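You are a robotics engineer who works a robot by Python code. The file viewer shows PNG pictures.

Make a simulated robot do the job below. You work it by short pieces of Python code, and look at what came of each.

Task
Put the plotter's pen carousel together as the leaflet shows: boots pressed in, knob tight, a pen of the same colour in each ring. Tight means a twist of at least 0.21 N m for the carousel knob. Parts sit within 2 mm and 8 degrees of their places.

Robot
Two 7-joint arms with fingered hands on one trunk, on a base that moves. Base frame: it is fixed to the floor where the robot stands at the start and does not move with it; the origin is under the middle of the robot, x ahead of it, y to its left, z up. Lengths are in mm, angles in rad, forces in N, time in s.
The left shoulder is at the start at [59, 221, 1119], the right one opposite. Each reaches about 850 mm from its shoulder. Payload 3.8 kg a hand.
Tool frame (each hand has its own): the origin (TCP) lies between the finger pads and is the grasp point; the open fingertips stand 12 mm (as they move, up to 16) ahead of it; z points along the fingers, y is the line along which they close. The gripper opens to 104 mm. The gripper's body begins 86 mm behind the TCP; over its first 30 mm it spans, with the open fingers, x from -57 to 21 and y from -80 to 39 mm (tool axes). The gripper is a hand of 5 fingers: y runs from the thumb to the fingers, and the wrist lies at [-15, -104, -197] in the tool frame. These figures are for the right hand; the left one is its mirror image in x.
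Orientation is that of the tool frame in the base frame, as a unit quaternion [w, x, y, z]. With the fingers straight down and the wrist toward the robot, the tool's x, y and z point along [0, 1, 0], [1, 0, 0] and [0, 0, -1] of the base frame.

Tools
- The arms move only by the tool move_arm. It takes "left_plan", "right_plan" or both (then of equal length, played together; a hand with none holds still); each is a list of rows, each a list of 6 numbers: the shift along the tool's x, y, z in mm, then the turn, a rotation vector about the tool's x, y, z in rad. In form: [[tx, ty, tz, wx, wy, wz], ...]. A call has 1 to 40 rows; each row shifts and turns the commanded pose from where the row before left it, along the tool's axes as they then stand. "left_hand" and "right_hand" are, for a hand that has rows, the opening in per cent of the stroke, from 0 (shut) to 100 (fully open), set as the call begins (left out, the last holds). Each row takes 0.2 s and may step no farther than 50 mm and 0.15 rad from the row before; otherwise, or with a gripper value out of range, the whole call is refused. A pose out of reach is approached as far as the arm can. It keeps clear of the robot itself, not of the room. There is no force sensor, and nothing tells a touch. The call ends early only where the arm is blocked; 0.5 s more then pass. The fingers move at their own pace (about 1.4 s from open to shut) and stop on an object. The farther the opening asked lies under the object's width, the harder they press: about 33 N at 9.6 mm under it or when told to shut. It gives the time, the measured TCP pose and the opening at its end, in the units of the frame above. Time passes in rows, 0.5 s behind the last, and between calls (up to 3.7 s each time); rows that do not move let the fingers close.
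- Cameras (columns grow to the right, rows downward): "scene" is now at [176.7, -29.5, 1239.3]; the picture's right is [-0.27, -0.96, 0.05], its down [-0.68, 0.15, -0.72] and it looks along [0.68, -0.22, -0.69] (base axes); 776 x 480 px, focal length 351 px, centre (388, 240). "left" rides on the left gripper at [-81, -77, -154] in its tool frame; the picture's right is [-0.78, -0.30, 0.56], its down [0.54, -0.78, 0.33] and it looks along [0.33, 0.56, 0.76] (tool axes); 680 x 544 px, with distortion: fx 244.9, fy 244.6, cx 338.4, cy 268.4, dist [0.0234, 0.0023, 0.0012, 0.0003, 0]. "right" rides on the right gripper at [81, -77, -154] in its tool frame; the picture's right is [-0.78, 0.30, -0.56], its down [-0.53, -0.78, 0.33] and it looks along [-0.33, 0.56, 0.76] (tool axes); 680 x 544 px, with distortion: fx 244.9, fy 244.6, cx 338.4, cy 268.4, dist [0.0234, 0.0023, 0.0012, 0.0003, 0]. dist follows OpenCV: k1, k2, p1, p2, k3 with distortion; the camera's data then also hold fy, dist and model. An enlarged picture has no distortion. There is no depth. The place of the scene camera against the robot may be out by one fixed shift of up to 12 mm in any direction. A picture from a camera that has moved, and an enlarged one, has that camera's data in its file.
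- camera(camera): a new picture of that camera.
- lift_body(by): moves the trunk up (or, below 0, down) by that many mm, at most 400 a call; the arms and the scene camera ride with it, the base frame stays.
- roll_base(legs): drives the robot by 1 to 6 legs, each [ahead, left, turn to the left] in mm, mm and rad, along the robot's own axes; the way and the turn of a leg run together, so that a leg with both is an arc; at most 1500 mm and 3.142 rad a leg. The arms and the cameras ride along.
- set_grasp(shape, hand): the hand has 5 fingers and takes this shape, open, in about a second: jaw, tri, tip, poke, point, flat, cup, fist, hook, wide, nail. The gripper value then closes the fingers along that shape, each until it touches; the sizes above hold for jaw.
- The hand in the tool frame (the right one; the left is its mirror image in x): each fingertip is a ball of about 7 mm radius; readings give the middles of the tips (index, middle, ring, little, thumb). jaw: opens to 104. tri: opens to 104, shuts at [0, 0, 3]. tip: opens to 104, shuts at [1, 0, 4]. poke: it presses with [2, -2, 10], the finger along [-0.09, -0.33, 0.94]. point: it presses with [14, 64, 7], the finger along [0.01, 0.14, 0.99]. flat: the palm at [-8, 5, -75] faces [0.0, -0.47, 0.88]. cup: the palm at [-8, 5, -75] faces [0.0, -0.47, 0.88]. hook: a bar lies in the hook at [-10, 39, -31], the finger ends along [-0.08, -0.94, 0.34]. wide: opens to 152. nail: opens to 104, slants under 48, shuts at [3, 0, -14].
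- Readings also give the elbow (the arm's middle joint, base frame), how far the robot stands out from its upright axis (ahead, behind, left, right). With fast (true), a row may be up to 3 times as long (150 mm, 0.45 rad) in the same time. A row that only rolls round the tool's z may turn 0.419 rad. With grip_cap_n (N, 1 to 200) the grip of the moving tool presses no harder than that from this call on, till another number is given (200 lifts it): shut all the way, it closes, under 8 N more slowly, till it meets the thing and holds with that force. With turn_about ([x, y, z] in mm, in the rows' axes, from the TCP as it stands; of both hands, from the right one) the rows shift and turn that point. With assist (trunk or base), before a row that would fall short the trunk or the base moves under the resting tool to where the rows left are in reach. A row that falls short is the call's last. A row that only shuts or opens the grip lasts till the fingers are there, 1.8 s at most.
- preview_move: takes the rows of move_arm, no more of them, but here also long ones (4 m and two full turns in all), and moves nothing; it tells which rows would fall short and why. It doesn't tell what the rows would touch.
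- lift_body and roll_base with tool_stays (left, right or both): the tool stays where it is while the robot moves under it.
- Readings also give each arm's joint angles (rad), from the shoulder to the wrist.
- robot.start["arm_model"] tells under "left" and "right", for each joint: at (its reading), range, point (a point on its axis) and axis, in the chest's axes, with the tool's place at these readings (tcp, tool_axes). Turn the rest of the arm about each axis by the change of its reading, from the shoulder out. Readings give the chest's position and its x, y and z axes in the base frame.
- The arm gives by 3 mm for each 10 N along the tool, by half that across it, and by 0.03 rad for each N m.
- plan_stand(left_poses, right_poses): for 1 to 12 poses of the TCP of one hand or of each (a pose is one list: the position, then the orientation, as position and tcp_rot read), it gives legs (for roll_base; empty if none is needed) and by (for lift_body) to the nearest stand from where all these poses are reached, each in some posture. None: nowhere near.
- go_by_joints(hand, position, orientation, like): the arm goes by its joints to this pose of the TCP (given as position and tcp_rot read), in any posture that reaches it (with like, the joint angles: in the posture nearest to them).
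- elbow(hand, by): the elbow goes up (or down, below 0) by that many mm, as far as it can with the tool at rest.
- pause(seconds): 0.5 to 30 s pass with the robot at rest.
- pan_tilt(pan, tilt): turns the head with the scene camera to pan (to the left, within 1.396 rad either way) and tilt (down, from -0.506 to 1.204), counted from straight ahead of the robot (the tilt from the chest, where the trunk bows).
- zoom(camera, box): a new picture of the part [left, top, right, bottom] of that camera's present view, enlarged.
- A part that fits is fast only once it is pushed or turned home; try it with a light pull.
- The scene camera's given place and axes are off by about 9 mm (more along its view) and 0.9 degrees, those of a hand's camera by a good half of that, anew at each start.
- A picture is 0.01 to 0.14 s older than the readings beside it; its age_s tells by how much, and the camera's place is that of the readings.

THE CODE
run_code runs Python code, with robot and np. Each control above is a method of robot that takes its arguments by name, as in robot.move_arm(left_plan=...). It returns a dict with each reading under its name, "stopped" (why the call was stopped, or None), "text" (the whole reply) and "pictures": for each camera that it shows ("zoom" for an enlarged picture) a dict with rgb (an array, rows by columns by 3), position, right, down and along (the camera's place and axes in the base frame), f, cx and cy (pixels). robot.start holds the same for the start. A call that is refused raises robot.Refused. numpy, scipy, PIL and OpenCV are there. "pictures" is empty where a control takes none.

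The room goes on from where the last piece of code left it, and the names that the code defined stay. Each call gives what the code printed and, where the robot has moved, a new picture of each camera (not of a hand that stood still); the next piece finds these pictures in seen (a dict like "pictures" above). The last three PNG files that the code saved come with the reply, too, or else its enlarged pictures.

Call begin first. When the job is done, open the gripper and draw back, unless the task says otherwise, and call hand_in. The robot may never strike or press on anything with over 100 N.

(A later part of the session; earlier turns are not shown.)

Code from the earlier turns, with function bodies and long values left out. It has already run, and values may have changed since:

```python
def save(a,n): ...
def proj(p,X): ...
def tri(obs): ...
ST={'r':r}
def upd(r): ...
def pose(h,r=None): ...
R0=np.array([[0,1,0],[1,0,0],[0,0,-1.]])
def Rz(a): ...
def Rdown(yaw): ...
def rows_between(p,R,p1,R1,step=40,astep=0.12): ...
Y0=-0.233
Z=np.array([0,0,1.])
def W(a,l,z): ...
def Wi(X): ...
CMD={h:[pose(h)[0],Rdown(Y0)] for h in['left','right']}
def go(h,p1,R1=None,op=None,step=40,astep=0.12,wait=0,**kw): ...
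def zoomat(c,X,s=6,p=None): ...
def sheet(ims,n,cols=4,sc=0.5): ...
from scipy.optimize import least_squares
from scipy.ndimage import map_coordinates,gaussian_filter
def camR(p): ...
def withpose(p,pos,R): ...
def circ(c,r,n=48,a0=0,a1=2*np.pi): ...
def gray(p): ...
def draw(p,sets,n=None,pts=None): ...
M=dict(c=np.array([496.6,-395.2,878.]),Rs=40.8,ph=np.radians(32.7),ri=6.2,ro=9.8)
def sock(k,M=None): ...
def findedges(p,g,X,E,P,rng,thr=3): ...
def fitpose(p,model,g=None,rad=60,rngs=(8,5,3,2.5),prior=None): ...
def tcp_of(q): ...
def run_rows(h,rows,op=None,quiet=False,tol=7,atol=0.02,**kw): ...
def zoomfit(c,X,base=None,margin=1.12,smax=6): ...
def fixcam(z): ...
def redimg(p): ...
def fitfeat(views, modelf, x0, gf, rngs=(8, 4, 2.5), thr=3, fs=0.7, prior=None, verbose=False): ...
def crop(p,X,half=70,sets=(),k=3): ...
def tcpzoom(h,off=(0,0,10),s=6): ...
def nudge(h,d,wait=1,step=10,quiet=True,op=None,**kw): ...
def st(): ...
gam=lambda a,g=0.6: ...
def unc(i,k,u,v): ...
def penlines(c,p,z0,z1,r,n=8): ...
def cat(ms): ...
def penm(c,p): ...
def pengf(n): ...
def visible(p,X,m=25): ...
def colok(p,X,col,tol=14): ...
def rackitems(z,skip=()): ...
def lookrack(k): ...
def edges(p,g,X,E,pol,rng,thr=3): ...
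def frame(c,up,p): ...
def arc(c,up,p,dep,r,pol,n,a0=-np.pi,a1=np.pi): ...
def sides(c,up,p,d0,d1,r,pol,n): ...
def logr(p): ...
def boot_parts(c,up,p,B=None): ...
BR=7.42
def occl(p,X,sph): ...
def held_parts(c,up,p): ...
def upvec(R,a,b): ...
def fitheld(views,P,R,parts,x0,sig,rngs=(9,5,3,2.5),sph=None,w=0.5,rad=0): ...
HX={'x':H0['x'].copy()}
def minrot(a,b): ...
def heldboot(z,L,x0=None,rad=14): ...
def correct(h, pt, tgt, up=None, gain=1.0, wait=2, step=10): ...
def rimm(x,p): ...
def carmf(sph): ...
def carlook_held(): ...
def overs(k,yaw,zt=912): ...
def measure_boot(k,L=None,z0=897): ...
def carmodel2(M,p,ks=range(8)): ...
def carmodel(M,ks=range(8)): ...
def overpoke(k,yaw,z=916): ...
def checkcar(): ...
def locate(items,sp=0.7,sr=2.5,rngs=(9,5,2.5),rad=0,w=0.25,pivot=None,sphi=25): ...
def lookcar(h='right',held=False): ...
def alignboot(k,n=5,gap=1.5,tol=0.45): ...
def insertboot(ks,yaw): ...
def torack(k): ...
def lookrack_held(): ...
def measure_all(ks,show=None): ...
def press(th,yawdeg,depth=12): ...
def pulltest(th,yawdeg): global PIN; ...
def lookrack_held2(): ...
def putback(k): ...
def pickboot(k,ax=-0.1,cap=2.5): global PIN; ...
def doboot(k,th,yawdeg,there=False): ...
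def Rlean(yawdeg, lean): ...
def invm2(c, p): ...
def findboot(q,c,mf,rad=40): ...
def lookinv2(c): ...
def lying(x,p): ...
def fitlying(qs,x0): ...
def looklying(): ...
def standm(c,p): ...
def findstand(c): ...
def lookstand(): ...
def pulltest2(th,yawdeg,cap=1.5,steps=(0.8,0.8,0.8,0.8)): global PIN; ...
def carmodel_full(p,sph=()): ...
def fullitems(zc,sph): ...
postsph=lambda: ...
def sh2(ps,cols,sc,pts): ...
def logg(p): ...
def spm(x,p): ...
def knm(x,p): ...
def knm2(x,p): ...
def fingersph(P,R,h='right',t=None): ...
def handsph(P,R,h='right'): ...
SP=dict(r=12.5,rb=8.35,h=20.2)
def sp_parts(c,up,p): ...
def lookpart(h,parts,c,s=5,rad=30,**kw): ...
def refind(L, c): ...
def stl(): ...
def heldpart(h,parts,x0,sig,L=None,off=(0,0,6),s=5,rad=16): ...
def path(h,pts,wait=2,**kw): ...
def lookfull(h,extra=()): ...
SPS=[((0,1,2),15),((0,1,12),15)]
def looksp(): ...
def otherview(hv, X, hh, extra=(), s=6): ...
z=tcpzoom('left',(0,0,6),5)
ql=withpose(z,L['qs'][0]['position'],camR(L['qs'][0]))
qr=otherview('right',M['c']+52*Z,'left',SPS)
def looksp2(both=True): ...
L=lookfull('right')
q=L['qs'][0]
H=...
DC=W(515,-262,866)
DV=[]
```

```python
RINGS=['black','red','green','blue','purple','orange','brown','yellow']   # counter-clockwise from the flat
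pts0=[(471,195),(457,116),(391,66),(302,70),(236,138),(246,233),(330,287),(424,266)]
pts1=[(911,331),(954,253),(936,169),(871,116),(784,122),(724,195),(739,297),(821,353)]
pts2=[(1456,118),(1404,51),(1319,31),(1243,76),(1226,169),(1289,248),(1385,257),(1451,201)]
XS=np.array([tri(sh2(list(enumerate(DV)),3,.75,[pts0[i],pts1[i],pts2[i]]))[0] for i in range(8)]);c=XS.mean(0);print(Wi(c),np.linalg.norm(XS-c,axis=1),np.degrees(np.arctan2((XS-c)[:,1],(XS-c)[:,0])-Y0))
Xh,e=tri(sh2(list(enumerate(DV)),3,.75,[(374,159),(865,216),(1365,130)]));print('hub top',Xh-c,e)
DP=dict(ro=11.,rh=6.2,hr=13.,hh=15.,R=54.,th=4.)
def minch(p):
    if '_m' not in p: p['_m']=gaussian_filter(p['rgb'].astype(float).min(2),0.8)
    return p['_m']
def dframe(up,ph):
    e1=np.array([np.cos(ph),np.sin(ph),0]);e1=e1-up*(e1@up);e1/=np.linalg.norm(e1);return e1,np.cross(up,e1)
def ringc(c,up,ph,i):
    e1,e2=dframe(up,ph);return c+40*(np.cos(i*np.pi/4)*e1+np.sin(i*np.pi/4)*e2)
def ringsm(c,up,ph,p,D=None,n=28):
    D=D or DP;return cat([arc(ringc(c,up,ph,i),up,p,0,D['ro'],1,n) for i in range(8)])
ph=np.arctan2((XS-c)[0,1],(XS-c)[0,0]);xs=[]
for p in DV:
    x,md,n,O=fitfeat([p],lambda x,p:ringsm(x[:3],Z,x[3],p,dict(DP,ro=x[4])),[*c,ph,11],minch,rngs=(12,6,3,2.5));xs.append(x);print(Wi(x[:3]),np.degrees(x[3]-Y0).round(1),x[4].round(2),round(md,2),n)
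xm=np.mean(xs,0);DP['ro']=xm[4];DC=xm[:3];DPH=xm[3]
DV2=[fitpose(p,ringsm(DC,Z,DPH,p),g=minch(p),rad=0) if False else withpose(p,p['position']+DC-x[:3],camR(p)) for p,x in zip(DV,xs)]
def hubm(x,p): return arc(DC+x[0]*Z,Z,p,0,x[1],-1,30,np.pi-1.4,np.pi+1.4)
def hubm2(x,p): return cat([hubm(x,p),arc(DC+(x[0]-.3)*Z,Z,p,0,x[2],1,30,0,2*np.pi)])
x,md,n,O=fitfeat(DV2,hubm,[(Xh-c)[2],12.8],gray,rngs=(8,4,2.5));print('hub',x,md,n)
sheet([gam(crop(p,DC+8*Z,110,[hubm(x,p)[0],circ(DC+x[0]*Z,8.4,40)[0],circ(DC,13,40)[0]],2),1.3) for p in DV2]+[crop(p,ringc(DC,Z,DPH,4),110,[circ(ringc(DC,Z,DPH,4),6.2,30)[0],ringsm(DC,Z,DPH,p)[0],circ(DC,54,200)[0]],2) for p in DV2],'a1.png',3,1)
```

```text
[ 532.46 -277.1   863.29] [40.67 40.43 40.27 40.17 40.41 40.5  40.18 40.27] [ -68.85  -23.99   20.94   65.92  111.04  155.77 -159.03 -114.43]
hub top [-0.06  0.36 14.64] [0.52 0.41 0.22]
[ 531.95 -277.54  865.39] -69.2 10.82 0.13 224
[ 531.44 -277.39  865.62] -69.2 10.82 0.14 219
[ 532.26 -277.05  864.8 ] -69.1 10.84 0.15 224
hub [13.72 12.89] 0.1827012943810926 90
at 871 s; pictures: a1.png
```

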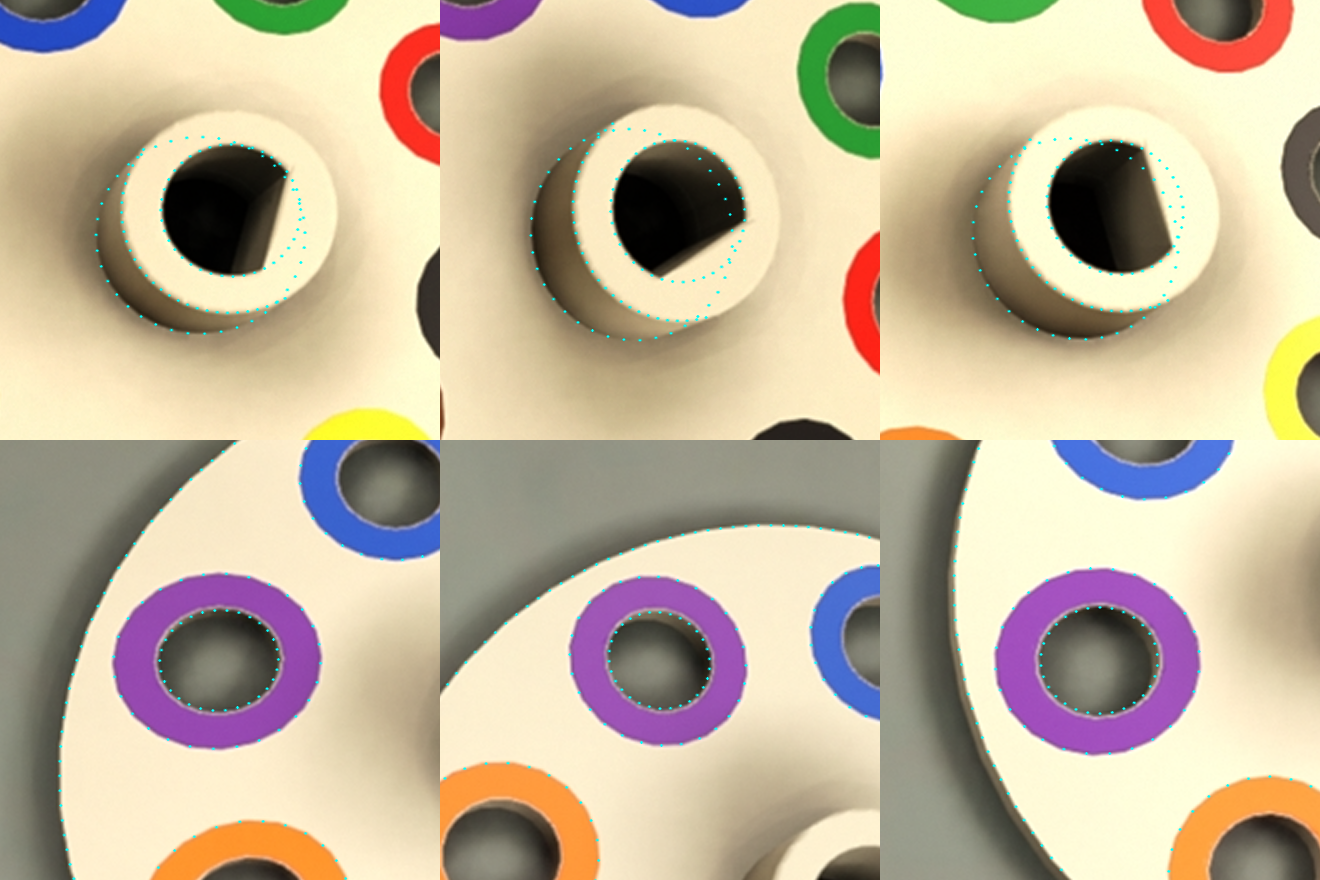

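```python
DP.update(hh=13.9,th=3.8)
def lookdisc():
    global DC,DPH
    z=zoomfit('right',circ(DC,53,16)[0],None,1.05);P,R=tcp_of(fixcam(z));sph=handsph(P,R,'right')+[(DC+d*Z,13) for d in(3,8)]
    def mf(p):
        X,E,Pp=ringsm(DC,Z,DPH,p);ok=occl(p,X,sph);return X[ok],E[ok],Pp[ok]
    L=locate([(z,mf,minch)],rad=40,rngs=(9,5,3,2.5),pivot=DC.copy());DPH+=L['dx'][6]/1000;ST['Pv']=L['P'];return L
go('right',W(520,-280,970),Rdown(Y0+0.8),quiet=True)
r=upd(robot.set_grasp(shape='tri',hand='right'))
YD=Y0+np.radians(95)
go('right',DC+45*Z,Rdown(YD),op=36,wait=3)
PT=np.array([-0.3,1.0,3.3])
for tz in(22,8.2,8.2,8.2,8.2):
    L=lookdisc();e=DC+tz*Z-(L['P']+L['R']@PT);print(e,L['med'].round(2),L['inl'],L['n'],L['dx'])
    if L['inl']<60: raise Exception('lost')
    if np.linalg.norm(e)<0.8: break
    nudge('right',e,wait=2,step=6)
i0=draw(L['qs'][0],[L['O'][0][0]])
run_rows('right',[[0.]*6],op=0,grip_cap_n=7,quiet=True);run_rows('right',[[0.]*6]*4,quiet=True);st()
nudge('right',[0,0,10],step=2.5,wait=2);st()
def helddisc(vs,P,R,x0,rngs=(10,5,3,2.5)):
    # x: centre of the disc's top face in the tool frame, tilt a,b, turn (world, relative to the tool's heading)
    sph=handsph(P,R,'right');yaw=np.arctan2(R[1,1],R[0,1]);x=np.array(x0,float)
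    def mod(y,p): return ringsm(P+R@y[:3],upvec(R,y[3],y[4]),yaw+y[5],p)
    for rng in rngs:
        c=P+R@x[:3];s2=sph+[(c+d*Z,13) for d in(3,8)];O=[]
        for p in vs:
            m=mod(x,p);f,n,ok=findedges(p,minch(p),*m,rng);O.append((f,n,ok&occl(p,m[0],s2)))
        raw=lambda y:np.concatenate([((proj(p,mod(y,p)[0])-f)*n).sum(1)[ok] for p,(f,n,ok) in zip(vs,O)])
        x=least_squares(raw,x,loss='cauchy',f_scale=0.6 if rng<4 else 2,x_scale=[1,1,1,.02,.02,.02]).x
    e=raw(x);c=P+R@x[:3];up=upvec(R,x[3],x[4])
    return dict(x=x,c=c,up=up,ph=yaw+x[5],med=np.median(abs(e)),inl=int((abs(e)<1).sum()),n=len(e),pts=[mod(x,p)[0][ok] for p,(f,n,ok) in zip(vs,O)],bot=c-up*DP['th'])
def disczoom(): return tcpzoom('right',(0,0,11),3.3)
x0=[-0.3,1,11.5,0,0,DPH-YD]
for i in range(2):
    q=fixcam(disczoom());P,R=tcp_of(q);D=helddisc([q],P,R,x0);x0=D['x'];print(ST['r']['time_s'],np.round(D['x'],3).tolist(),D['med'].round(2),D['inl'],D['n'])
    if i==0: upd(robot.pause(seconds=3))
sheet([i0,draw(q,D['pts'])],'a1.png',2,1)
```

```text
right cmd [ 531.88 -277.33  910.27] err [ 0.87 -1.39  1.63] mrad [-4. -2. -0.] open 37.7 q [ 1.6   1.02 -1.4   1.34  2.11 -1.46 -1.37]
[ -0.69   0.93 -20.22] 0.16 180 180 [-0.43 -0.12 -0.29 -0.89  1.48  0.25  0.71]
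[  0.14   0.42 -12.65] 0.2 140 140 [-0.28  0.08  0.18  0.17  0.45  0.33  0.46]
[-0.97 -0.58 -0.07] 0.19 118 118 [-0.23 -0.33  0.11 -0.56  0.42 -0.17 -1.19]
[ 0.25 -0.32  0.23] 0.21 114 114 [ 0.01 -0.08  0.14 -0.17 -0.13 -0.1  -0.31]
882.3 17.3 [9.3, 17.0, 4.0] [-8.9, 15.5, 4.1] [0.5, -16.6, 2.7]
883.7 18.1 [9.3, 17.0, 4.0] [-8.5, 14.9, 4.3] [1.0, -17.2, 2.7]
883.7 [0.206, 0.693, 11.602, -0.009, 0.008, -2.92] 0.17 121 121
886.7 [-0.115, 0.84, 11.876, -0.009, -0.009, -2.895] 0.17 122 122
at 887 s; pictures: scene, right, a1.png
```

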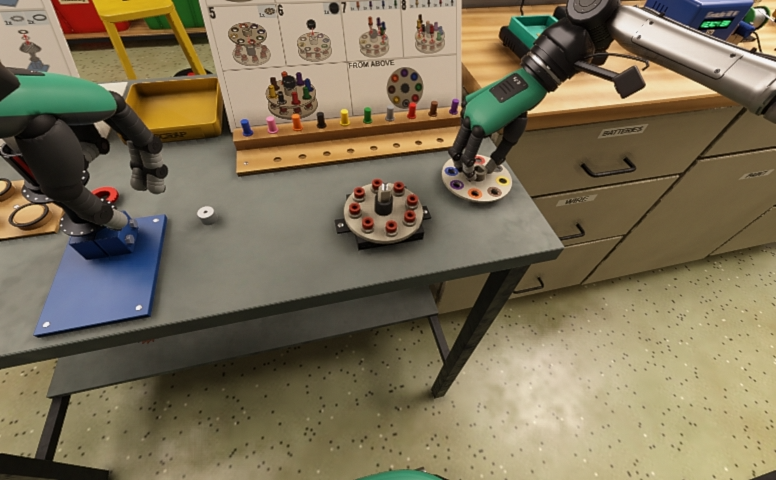

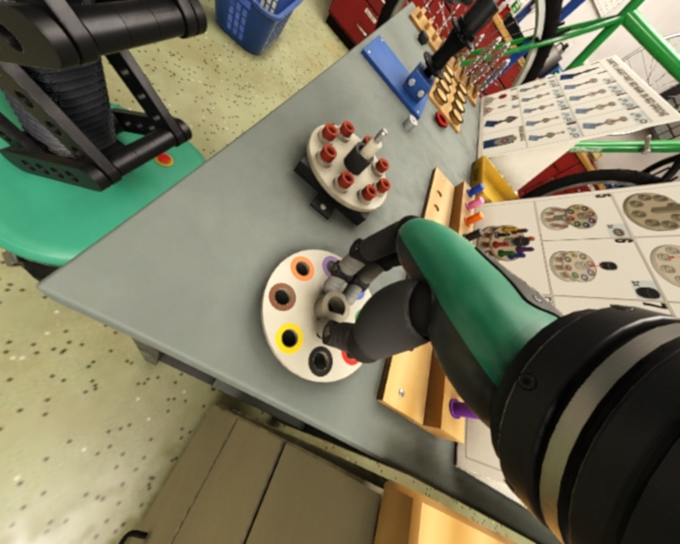

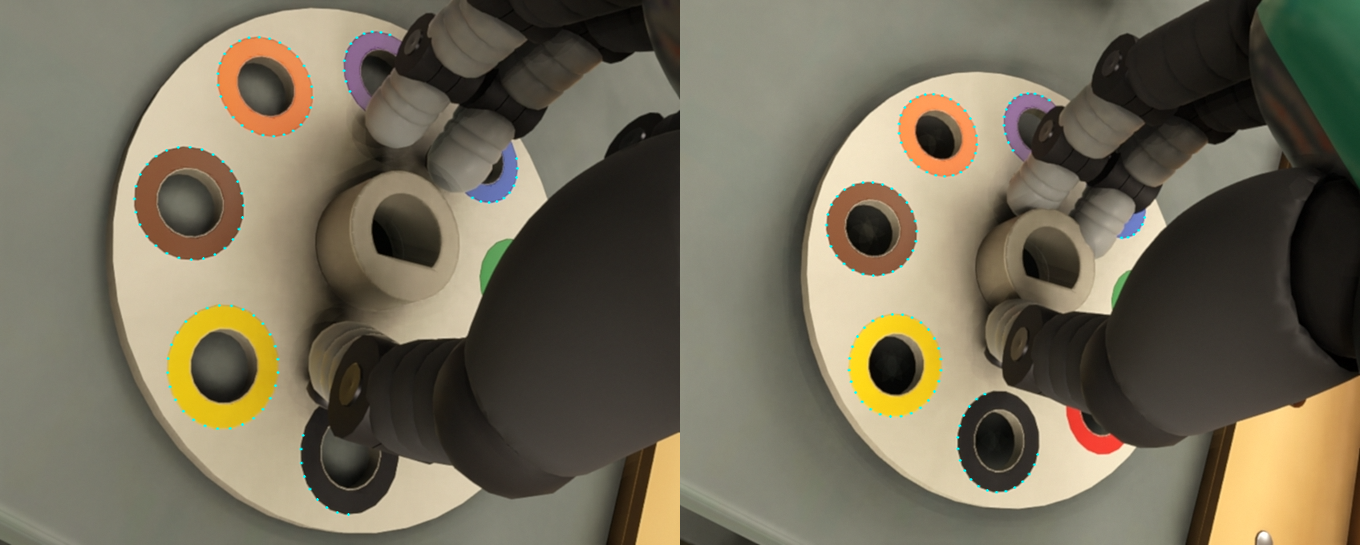

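```python
DX={'x':D['x']}
_occl=occl
DISCS=[]
def occl(p,X,sph):
    ok=_occl(p,X,sph)
    for c,r in DISCS:
        for dz in(0,-3.8):
            o=p['position'];t=(c[2]+dz-o[2])/(X[:,2]-o[2]);Y=o+t[:,None]*(X-o)
            ok&=~((X[:,2]<c[2]-4.5)&(np.linalg.norm(Y[:,:2]-c[:2],axis=1)<r))
    return ok
def spsph(): return [(M['c']+dz*Z,13) for dz in(3,9)]
def lookplace():
    P,R=pose('right');DISCS[:]=[(P+R@DX['x'][:3],56.5)];vs=[];Ls=[]
    for h in('left','right'):
        zc=zoomfit(h,np.vstack([circ(M['c'],53,16)[0],circ(DISCS[0][0],53,16)[0]]),None,1.02)
        sph=handsph(P,R,'right')+postsph()+spsph()
        L=locate(fullitems(zc,sph),rad=14,rngs=(7,4,2.5,2.5),w=0.15,pivot=M['c'].copy() if h=='left' else None,sp=1.0,sr=3);Ls.append(L);vs.append(L['qs'][0])
        if h=='left' and L['inl']>0.6*L['n']: M['ph']+=L['dx'][6]/1000
    DISCS[:]=[];L=Ls[1];ST['Pv']=L['P']
    # disc seen by the right camera alone, then by the left alone (as a check), then by both
    Dr=helddisc(vs[1:],L['P'],L['R'],DX['x']);D=helddisc(vs,L['P'],L['R'],Dr['x']);DX['x']=D['x']
    D['dph']=(D['ph']-(M['ph']+3*np.pi/4)+np.pi)%(2*np.pi)-np.pi;D['vs']=vs;D['Ls']=Ls
    print(' t',ST['r']['time_s'],'bot-post',D['bot']-M['c'],'(right only',(Dr['bot']-M['c']),') dph deg',np.degrees(D['dph']).round(1),'up',D['up'][:2].round(3).tolist(),'z in hand',D['x'][2].round(1),D['med'].round(2),D['inl'],D['n'],'| base',[(l['inl'],l['n']) for l in Ls])
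    return L,D
def correctdisc(D,tgt,gain=1.0,wait=2,step=4):
    p,R=CMD['right'];dR=Rz(-D['dph'] if abs(D['dph'])>0.006 else 0)@(minrot(D['up'],Z) if np.linalg.norm(D['up'][:2])>0.01 else np.eye(3))
    e=tgt-D['bot'];e[:2]*=gain;Pm=ST['Pv'];new=D['bot']+e-dR@(D['bot']-Pm)
    return run_rows('right',rows_between(p,R,p+(new-Pm),dR@R,step,0.05)+[[0.]*6]*wait,quiet=True)
yawF=(M['ph']+3*np.pi/4-D['x'][5]+np.pi)%(2*np.pi)-np.pi;print(np.degrees(yawF-Y0))
p,R=CMD['right']
path('right',[(np.r_[p[:2],915],None,15),(W(515,-250,935),Rdown(YD-0.9),20),(W(505,-235,960),Rdown(yawF),20),(np.r_[M['c'][:2],960],None,25)],wait=2)
L,D=lookplace()
sheet([draw(D['vs'][i],[o[0] for o in D['Ls'][i]['O']]+[D['pts'][i]]) for i in(0,1)],'a1.png',2,1)
```

```text
-13.074679610441757
right cmd [ 481.54 -116.99  960.  ] err [ 1.64 -1.34  0.1 ] mrad [ 3. -1.  0.] open 16.6 q [ 1.83  0.84 -1.53  2.18  1.03 -1.61  1.53]
 t 891.7 bot-post [ 1.85 -1.36 56.63] (right only [ 1.85 -1.3  56.75] ) dph deg 0.1 up [-0.01, 0.011] z in hand 12.0 0.23 261 275 | base [(525, 610), (151, 161)]
at 892 s; pictures: scene, right, a1.png
```

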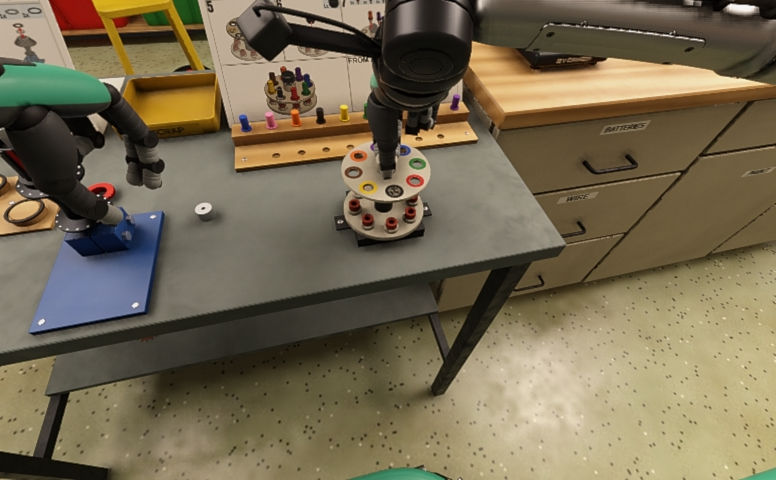

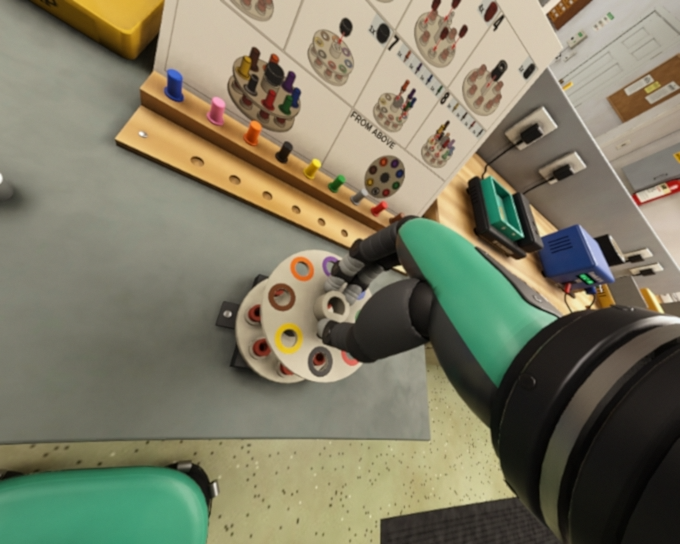

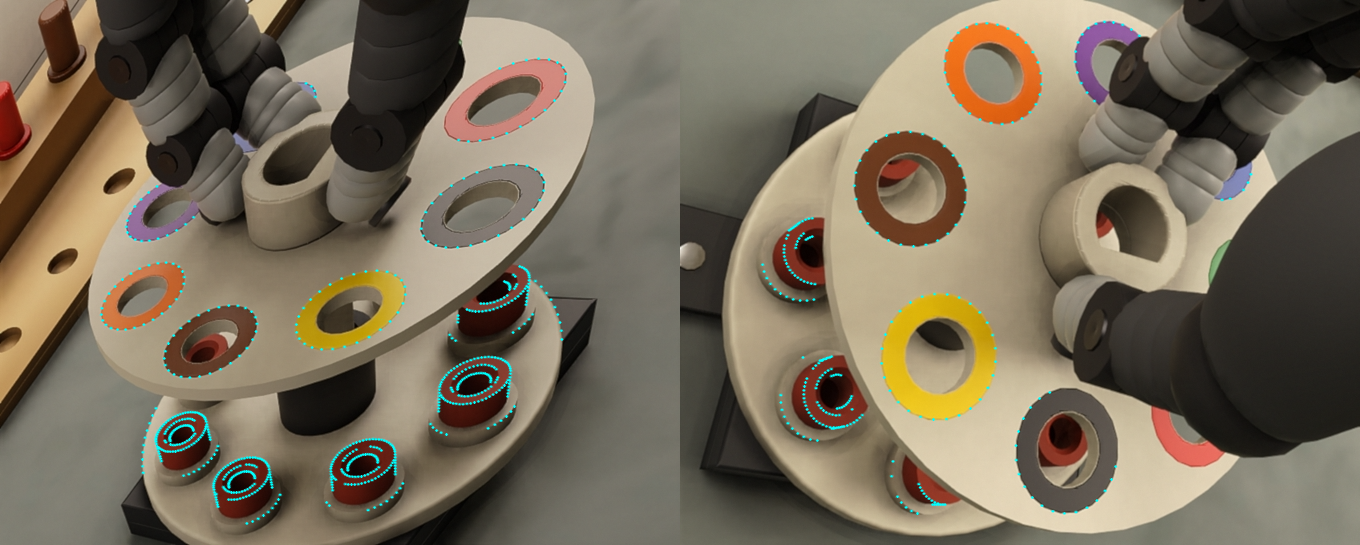

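```python
correctdisc(D,M['c']+39*Z);L,D=lookplace()
for i in range(5):
    d=D['bot']-M['c']
    if np.linalg.norm(d[:2])<0.35 and d[2]<37: break
    correctdisc(D,M['c']+36.2*Z,gain=0.7);L,D=lookplace()
for zt in(33,29,23):
    d=D['bot']-M['c']
    if np.linalg.norm(d[:2])>1.0 or np.linalg.norm(D['up'][:2])>0.06: print('stop');break
    nudge('right',[-.6*d[0],-.6*d[1],zt-d[2]],wait=2,step=2);L,D=lookplace()
    if D['bot'][2]-M['c'][2]>zt+1.6: print('held up');break
sheet([draw(D['vs'][i],[o[0] for o in D['Ls'][i]['O']]+[D['pts'][i]]) for i in(0,1)],'a1.png',2,1)
```

```text
code12:26: RuntimeWarning: Mean of empty slice.
  sc=np.clip(v,-cap,cap).mean(1);k=sc.argmax()
numpy/_core/_methods.py:136: RuntimeWarning: invalid value encountered in divide
  ret = um.true_divide(
code60:10: RuntimeWarning: Mean of empty slice.
  d=(X.mean(0)-pos0)@R00[:,2];x[:3]=-(R00[:,0]*dx+R00[:,1]*dy)*d/z['f']
Traceback (most recent call last):
  File "code98", line 1, in <module>
    correctdisc(D,M['c']+39*Z);L,D=lookplace()
                                   ~~~~~~~~~^^
  File "code97", line 17, in lookplace
    L=locate(fullitems(zc,sph),rad=14,rngs=(7,4,2.5,2.5),w=0.15,pivot=M['c'].copy() if h=='left' else None,sp=1.0,sr=3);Ls.append(L);vs.append(L['qs'][0])
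  File "code60", line 22, in locate
    x=least_squares(res,x).x
      ~~~~~~~~~~~~~^^^^^^^
ValueError: Initial guess is outside of provided bounds
at 893 s; pictures: scene, right, 1732_zoom.png, 1734_zoom.png
```

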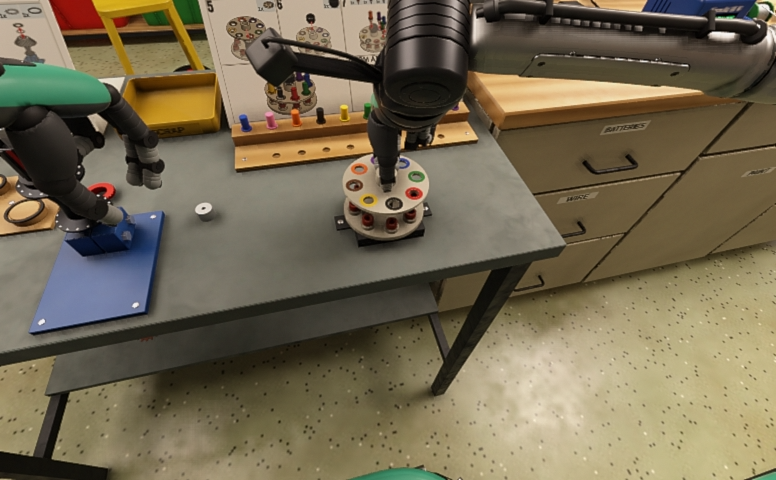

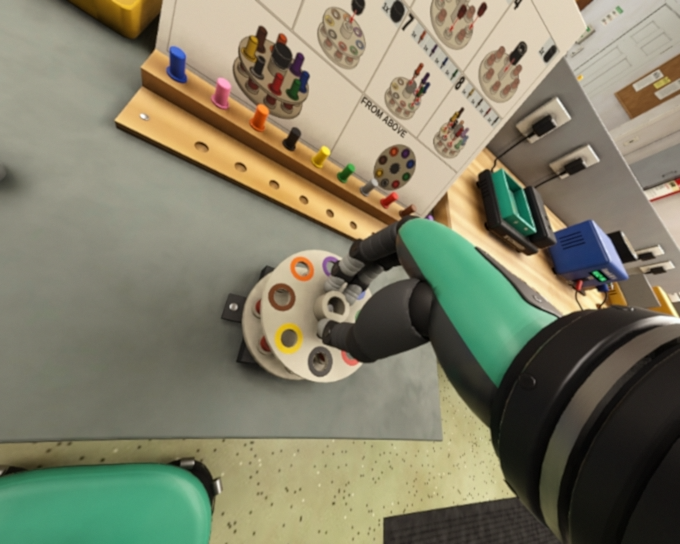

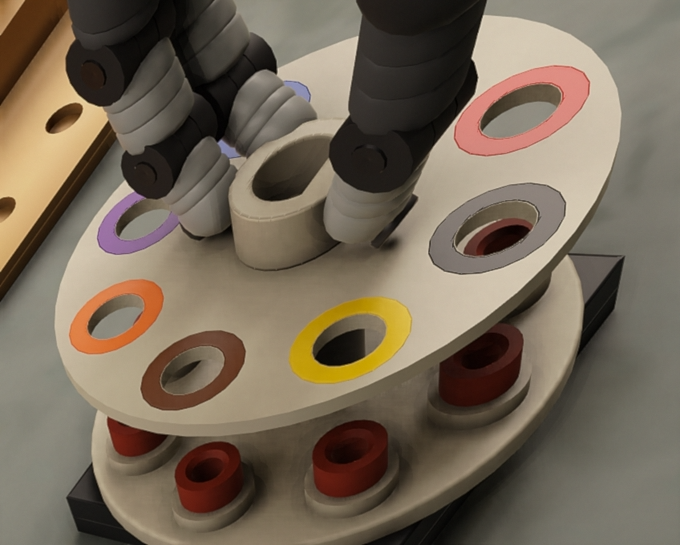

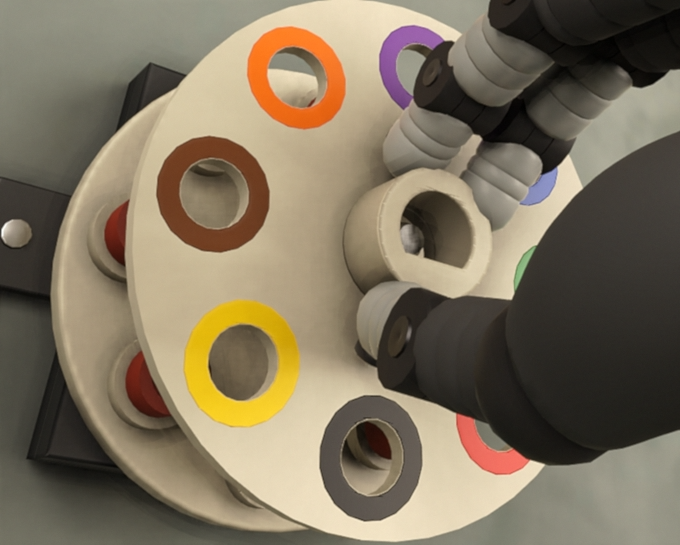

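```python
def lowitems(zc,sph):
    cs=[np.r_[sock(k)[:2],897.15] for k in range(8)]
    def mf(p):
        X,E,Pp=cat([arc(c,Z,p,9.1,BR,1,24,np.pi-1.45,np.pi+1.45) for c in cs]);ok=occl(p,X,sph);return X[ok],E[ok],Pp[ok]
    return [(zc,mf,redimg)]
def lookplace():
    P,R=pose('right');DISCS[:]=[(P+R@DX['x'][:3],55.5)];vs=[];Ls=[]
    for h in('left','right'):
        zc=zoomfit(h,np.vstack([circ(M['c'],53,16)[0],circ(DISCS[0][0],53,16)[0]]),None,1.02)
        sph=handsph(P,R,'right')+postsph()+spsph()
        it=lowitems(zc,sph)+fullitems(zc,sph);q=fixcam(zc);it=[i for i in it if len(i[1](q)[0])>5]
        if not it:
            P_,R_=tcp_of(q);L=dict(P=P_,R=R_,qs=[q],inl=0,n=0,O=[])
        else: L=locate(it,rad=10,rngs=(7,4,2.5,2.5),w=0.15,pivot=M['c'].copy() if h=='left' else None,sp=1.0,sr=3)
        Ls.append(L);vs.append(L['qs'][0])
        if h=='left' and L['inl']>0.6*L['n']>0: M['ph']+=L['dx'][6]/1000
    DISCS[:]=[];L=Ls[1];ST['Pv']=L['P']
    Dr=helddisc(vs[1:],L['P'],L['R'],DX['x']);Dl=helddisc(vs[:1],L['P'],L['R'],Dr['x']);D=helddisc(vs,L['P'],L['R'],(Dr['x']+Dl['x'])/2);DX['x']=Dr['x']
    D['dph']=(D['ph']-(M['ph']+3*np.pi/4)+np.pi)%(2*np.pi)-np.pi;D['vs']=vs;D['Ls']=Ls
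    print(' t',ST['r']['time_s'],'bot-post',D['bot']-M['c'],'R',Dr['bot']-M['c'],'L',Dl['bot']-M['c'],'dph',np.degrees(D['dph']).round(1),'up',D['up'][:2].round(3).tolist(),'zh',Dr['x'][2].round(1),D['med'].round(2),'| base',[(l['inl'],l['n']) for l in Ls])
    return L,D
L,D=lookplace()
for i in range(5):
    d=D['bot']-M['c']
    if np.linalg.norm(d[:2])<0.35 and d[2]<37: break
    correctdisc(D,M['c']+36.2*Z,gain=0.7);L,D=lookplace()
for zt in(33,29,23):
    d=D['bot']-M['c']
    if np.linalg.norm(d[:2])>1.0 or np.linalg.norm(D['up'][:2])>0.06: print('stop');break
    nudge('right',[-.6*d[0],-.6*d[1],zt-d[2]],wait=2,step=2);L,D=lookplace()
    if D['bot'][2]-M['c'][2]>zt+1.6: print('held up');break
sheet([draw(D['vs'][i],[o[0] for o in D['Ls'][i]['O']]+[D['pts'][i]]) for i in(0,1)],'a1.png',2,1)
```

```text
t 893.3 bot-post [-0.7  -0.16 38.07] R [-0.48 -0.54 37.26] L [-0.85  0.19 38.44] dph 0.1 up [-0.0, 0.004] zh 11.9 0.43 | base [(376, 420), (49, 58)]
 t 894.0 bot-post [-0.2  -0.57 36.32] R [-0.32 -0.27 37.02] L [-0.59  0.07 36.77] dph 0.2 up [-0.004, 0.007] zh 11.9 0.41 | base [(363, 402), (44, 48)]
 t 894.7 bot-post [-0.16 -0.53 36.4 ] R [-0.28 -0.21 37.13] L [-0.55  0.1  36.86] dph 0.3 up [-0.004, 0.008] zh 11.9 0.42 | base [(362, 399), (44, 48)]
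 t 895.4 bot-post [-0.62  0.27 35.45] R [-0.71  0.35 35.68] L [-0.8   1.39 36.36] dph 0.2 up [-0.004, 0.01] zh 11.8 0.4 | base [(315, 342), (11, 23)]
 t 896.1 bot-post [ 0.73  0.71 37.86] R [ 0.71  0.88 38.19] L [ 0.33  1.31 38.34] dph -1.0 up [0.014, 0.014] zh 11.6 0.3 | base [(376, 421), (38, 39)]
 t 896.9 bot-post [ 0.29 -0.8  35.35] R [ 0.25 -0.63 35.8 ] L [-0.07 -0.24 35.76] dph -0.1 up [-0.001, 0.004] zh 11.5 0.35 | base [(349, 385), (27, 31)]
 t 897.7 bot-post [ 0.18 -0.52 32.26] R [-0.1  -0.23 33.04] L [-0.36  1.   33.53] dph 1.7 up [-0.028, -0.016] zh 11.2 0.53 | base [(308, 338), (19, 31)]
 t 898.6 bot-post [ 0.05 -0.52 29.43] R [-0.45  0.02 30.89] L [-0.69  1.15 30.83] dph 1.7 up [-0.032, -0.001] zh 11.2 0.52 | base [(199, 228), (10, 17)]
 t 899.9 bot-post [ 0.59 -0.36 23.16] R [ 0.11  0.14 24.61] L [-0.05  1.06 24.39] dph 0.1 up [-0.008, -0.008] zh 11.0 0.48 | base [(111, 121), (4, 7)]
at 900 s; pictures: scene, right, a1.png
```

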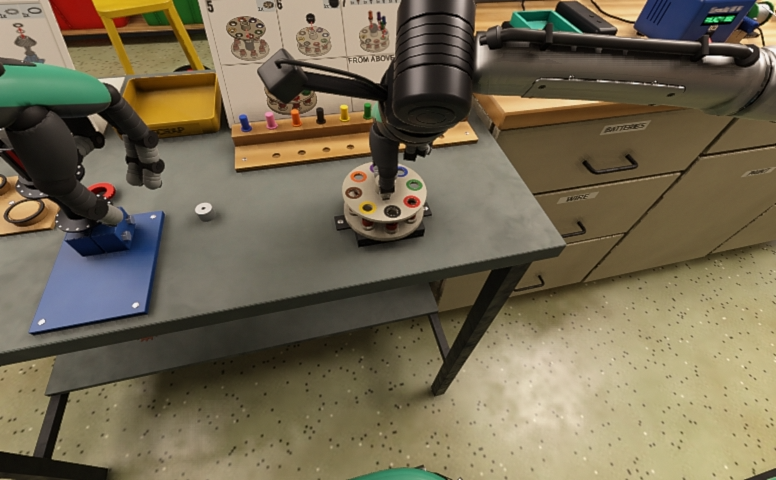

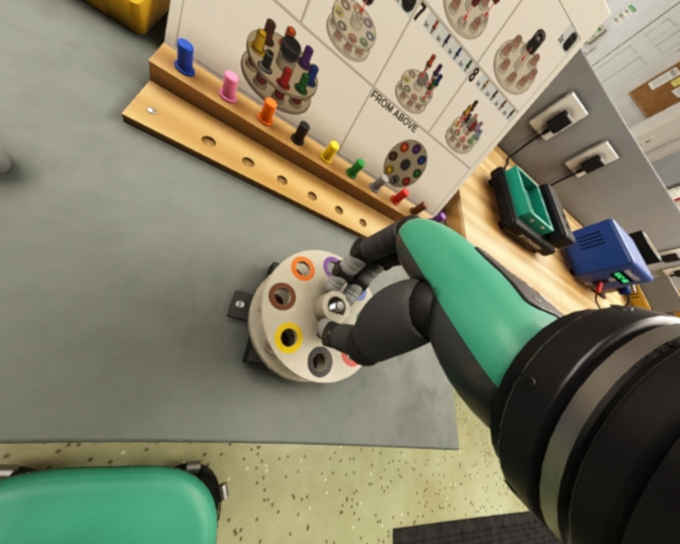

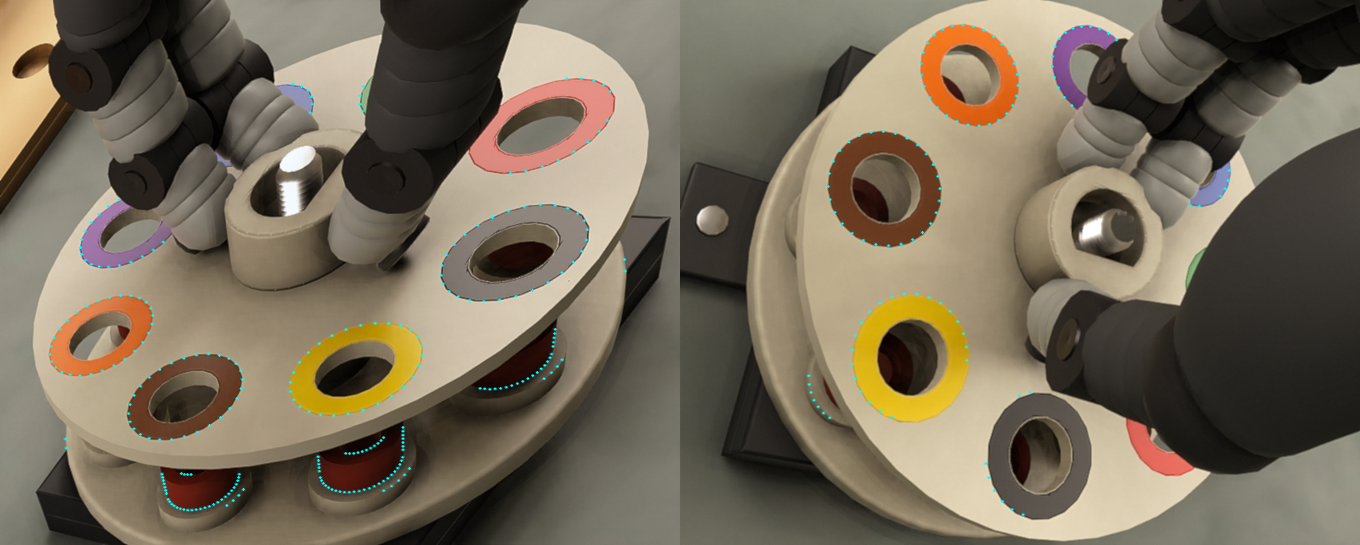

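```python
import inspect
print(pose('right'),pose('left'))
print(M)
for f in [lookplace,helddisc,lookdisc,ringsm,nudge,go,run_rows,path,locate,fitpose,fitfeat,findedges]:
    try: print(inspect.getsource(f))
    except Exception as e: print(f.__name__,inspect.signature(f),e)
```

```text
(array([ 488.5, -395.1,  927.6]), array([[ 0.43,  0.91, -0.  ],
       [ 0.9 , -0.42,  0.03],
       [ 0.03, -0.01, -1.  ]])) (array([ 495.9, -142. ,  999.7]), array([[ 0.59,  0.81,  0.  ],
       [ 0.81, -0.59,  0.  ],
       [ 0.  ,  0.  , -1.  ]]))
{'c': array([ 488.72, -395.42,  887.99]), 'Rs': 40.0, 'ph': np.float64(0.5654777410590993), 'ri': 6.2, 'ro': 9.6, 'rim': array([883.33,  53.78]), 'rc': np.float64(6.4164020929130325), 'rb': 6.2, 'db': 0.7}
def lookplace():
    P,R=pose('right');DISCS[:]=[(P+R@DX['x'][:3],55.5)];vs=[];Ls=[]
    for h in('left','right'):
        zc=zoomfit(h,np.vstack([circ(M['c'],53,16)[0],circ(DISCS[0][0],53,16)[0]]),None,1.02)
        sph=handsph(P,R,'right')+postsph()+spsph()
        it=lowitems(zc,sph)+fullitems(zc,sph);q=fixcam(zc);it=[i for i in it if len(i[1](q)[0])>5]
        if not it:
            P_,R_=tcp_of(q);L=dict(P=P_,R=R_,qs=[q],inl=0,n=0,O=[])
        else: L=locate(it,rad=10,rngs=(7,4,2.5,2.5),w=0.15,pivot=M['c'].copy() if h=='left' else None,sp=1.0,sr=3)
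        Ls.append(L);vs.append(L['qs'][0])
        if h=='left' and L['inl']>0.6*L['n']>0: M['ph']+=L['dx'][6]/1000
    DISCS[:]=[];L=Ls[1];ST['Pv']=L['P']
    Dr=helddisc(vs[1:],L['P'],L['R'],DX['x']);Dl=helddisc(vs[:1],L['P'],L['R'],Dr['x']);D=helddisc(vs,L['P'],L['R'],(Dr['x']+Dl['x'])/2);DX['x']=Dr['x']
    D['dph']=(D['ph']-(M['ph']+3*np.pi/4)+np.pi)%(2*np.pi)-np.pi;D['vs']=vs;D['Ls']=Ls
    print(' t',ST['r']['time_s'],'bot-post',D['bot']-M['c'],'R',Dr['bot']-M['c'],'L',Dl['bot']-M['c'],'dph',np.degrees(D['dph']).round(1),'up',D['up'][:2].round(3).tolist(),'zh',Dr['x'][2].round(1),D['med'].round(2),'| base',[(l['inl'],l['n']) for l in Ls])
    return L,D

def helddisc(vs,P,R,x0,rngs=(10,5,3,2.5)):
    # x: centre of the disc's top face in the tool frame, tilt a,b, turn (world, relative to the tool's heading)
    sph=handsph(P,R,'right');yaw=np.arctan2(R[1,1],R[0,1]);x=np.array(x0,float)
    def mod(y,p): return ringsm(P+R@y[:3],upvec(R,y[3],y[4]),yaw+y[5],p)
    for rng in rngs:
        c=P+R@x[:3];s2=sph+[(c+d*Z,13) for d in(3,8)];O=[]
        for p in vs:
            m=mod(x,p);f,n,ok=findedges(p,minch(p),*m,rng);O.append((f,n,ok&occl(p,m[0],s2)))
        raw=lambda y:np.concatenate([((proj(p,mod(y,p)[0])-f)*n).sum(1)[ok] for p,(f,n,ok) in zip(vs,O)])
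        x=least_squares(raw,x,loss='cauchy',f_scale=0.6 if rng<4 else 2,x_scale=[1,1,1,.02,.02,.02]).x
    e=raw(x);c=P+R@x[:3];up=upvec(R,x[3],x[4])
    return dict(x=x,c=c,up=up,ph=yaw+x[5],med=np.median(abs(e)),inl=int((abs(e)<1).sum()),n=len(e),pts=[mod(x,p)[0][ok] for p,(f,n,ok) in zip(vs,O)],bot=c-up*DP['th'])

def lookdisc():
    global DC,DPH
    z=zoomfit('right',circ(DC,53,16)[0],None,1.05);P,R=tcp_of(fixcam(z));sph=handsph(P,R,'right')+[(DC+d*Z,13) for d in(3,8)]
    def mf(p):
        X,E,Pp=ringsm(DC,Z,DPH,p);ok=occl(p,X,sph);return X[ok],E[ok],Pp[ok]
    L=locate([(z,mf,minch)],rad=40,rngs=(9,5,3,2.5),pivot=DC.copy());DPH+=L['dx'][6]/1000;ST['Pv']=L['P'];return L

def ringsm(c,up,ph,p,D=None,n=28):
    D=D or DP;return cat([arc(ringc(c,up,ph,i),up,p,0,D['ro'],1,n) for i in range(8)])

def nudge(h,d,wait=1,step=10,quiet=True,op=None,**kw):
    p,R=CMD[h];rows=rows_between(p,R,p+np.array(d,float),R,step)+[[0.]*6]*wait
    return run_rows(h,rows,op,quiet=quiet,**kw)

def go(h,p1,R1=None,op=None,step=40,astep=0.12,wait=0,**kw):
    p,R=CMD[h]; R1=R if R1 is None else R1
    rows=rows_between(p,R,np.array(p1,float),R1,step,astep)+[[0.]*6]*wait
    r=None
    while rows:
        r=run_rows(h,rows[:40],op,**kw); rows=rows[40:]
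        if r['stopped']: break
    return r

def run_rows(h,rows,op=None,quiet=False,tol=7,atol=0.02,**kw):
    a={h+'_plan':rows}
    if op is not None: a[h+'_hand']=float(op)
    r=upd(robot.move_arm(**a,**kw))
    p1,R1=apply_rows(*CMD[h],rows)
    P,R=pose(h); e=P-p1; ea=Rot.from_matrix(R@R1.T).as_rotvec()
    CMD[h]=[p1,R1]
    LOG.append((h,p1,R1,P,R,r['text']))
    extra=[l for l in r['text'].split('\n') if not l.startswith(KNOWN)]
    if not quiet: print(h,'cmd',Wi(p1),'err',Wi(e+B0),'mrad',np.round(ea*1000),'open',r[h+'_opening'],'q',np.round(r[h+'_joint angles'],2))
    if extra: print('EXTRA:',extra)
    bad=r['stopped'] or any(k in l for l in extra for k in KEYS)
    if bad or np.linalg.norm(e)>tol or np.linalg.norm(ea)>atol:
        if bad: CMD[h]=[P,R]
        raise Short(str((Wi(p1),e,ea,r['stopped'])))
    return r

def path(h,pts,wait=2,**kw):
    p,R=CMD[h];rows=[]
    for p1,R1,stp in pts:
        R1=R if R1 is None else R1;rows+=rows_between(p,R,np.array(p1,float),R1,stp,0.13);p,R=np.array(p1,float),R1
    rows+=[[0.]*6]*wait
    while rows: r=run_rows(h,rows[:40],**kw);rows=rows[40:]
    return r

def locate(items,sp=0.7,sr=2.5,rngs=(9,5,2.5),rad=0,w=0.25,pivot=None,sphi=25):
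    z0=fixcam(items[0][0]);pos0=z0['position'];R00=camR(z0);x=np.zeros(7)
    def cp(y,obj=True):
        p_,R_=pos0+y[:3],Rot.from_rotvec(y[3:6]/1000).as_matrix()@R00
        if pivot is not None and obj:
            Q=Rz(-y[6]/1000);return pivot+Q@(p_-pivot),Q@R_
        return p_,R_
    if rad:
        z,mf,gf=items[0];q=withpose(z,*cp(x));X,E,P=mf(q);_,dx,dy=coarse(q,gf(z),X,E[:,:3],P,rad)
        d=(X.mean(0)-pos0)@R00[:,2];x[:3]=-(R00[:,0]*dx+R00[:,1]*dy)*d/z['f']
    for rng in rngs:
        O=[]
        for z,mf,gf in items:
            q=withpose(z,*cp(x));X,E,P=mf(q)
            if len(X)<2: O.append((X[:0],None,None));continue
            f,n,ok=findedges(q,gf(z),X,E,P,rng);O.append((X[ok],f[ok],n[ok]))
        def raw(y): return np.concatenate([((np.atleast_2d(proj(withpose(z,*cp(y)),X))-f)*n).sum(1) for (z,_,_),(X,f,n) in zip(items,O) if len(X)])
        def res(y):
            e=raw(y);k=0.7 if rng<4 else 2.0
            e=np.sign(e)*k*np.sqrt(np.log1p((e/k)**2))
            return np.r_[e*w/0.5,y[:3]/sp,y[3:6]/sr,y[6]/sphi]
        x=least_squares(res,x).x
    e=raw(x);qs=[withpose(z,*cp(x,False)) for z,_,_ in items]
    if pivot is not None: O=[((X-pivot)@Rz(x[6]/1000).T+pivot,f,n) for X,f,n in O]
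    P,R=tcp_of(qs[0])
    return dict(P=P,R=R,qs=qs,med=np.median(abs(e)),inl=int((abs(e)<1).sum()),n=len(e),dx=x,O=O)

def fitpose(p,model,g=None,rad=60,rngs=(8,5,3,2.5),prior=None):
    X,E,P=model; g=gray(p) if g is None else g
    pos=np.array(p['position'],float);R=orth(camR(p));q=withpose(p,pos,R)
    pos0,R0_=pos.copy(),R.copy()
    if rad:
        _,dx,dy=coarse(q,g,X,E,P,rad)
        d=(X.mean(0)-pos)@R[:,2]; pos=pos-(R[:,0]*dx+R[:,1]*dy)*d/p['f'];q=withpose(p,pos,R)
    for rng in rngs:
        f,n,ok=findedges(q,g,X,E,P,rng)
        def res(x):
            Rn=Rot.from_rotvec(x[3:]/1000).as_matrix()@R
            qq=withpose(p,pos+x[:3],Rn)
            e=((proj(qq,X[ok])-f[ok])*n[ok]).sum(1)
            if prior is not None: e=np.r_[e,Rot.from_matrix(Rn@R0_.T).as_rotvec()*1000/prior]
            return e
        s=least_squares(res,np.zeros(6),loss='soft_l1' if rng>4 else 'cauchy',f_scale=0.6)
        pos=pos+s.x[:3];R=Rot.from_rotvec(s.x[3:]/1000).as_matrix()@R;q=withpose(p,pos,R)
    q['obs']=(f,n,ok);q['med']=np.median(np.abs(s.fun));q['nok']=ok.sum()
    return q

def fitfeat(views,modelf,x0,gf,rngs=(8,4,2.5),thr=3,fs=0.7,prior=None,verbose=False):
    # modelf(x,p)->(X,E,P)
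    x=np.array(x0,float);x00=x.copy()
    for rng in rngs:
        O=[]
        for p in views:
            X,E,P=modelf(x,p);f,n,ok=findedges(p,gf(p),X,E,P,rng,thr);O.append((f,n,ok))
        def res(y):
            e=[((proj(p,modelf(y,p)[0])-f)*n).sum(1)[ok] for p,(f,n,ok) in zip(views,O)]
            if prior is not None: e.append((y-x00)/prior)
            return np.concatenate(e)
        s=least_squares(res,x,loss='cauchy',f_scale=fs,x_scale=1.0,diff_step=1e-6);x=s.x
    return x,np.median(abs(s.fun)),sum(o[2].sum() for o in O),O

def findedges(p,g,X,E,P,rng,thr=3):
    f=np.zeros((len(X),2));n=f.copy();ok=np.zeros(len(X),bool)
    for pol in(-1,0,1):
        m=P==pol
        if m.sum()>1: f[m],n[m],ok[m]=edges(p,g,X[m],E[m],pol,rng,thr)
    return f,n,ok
at 900 s; pictures: none, as the robot has not moved
```

```python
L,D=lookplace()
r=nudge('right',[0,0,-4],step=2,wait=2)
L,D=lookplace()
print(pose('right')[0])
save(D['vs'][0]['rgb'],'a.png') if False else None
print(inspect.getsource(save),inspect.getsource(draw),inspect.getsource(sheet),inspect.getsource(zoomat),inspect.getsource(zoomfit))
```

```text
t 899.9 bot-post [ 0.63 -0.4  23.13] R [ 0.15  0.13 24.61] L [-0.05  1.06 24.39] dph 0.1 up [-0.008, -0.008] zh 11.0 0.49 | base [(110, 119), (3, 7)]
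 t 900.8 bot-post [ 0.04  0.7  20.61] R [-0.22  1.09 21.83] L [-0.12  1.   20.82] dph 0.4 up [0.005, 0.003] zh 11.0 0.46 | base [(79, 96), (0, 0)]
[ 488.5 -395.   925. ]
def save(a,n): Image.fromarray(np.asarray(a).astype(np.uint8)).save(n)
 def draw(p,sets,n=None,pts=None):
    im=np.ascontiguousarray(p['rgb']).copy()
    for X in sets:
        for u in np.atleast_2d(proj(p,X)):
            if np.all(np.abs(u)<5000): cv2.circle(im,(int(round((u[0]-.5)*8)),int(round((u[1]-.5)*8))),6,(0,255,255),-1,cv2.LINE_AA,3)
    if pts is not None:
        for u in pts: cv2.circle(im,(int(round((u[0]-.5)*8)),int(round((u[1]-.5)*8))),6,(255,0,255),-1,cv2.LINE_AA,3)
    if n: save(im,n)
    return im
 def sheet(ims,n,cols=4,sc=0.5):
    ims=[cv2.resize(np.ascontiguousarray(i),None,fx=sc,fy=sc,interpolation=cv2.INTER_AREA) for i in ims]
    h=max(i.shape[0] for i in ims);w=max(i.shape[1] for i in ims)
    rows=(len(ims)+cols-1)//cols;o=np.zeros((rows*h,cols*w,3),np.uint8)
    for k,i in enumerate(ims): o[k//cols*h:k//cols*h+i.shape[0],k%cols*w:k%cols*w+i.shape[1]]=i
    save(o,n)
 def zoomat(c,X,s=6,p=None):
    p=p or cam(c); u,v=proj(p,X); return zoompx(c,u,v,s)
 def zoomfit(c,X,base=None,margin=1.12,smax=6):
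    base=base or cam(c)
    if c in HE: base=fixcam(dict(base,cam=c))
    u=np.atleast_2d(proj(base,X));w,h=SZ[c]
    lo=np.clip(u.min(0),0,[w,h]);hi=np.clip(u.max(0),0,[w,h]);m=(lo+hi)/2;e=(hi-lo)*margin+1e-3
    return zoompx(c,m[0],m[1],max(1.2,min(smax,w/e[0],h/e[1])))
at 901 s; pictures: scene, right, 1784_zoom.png, 1787_zoom.png, 1789_zoom.png
```

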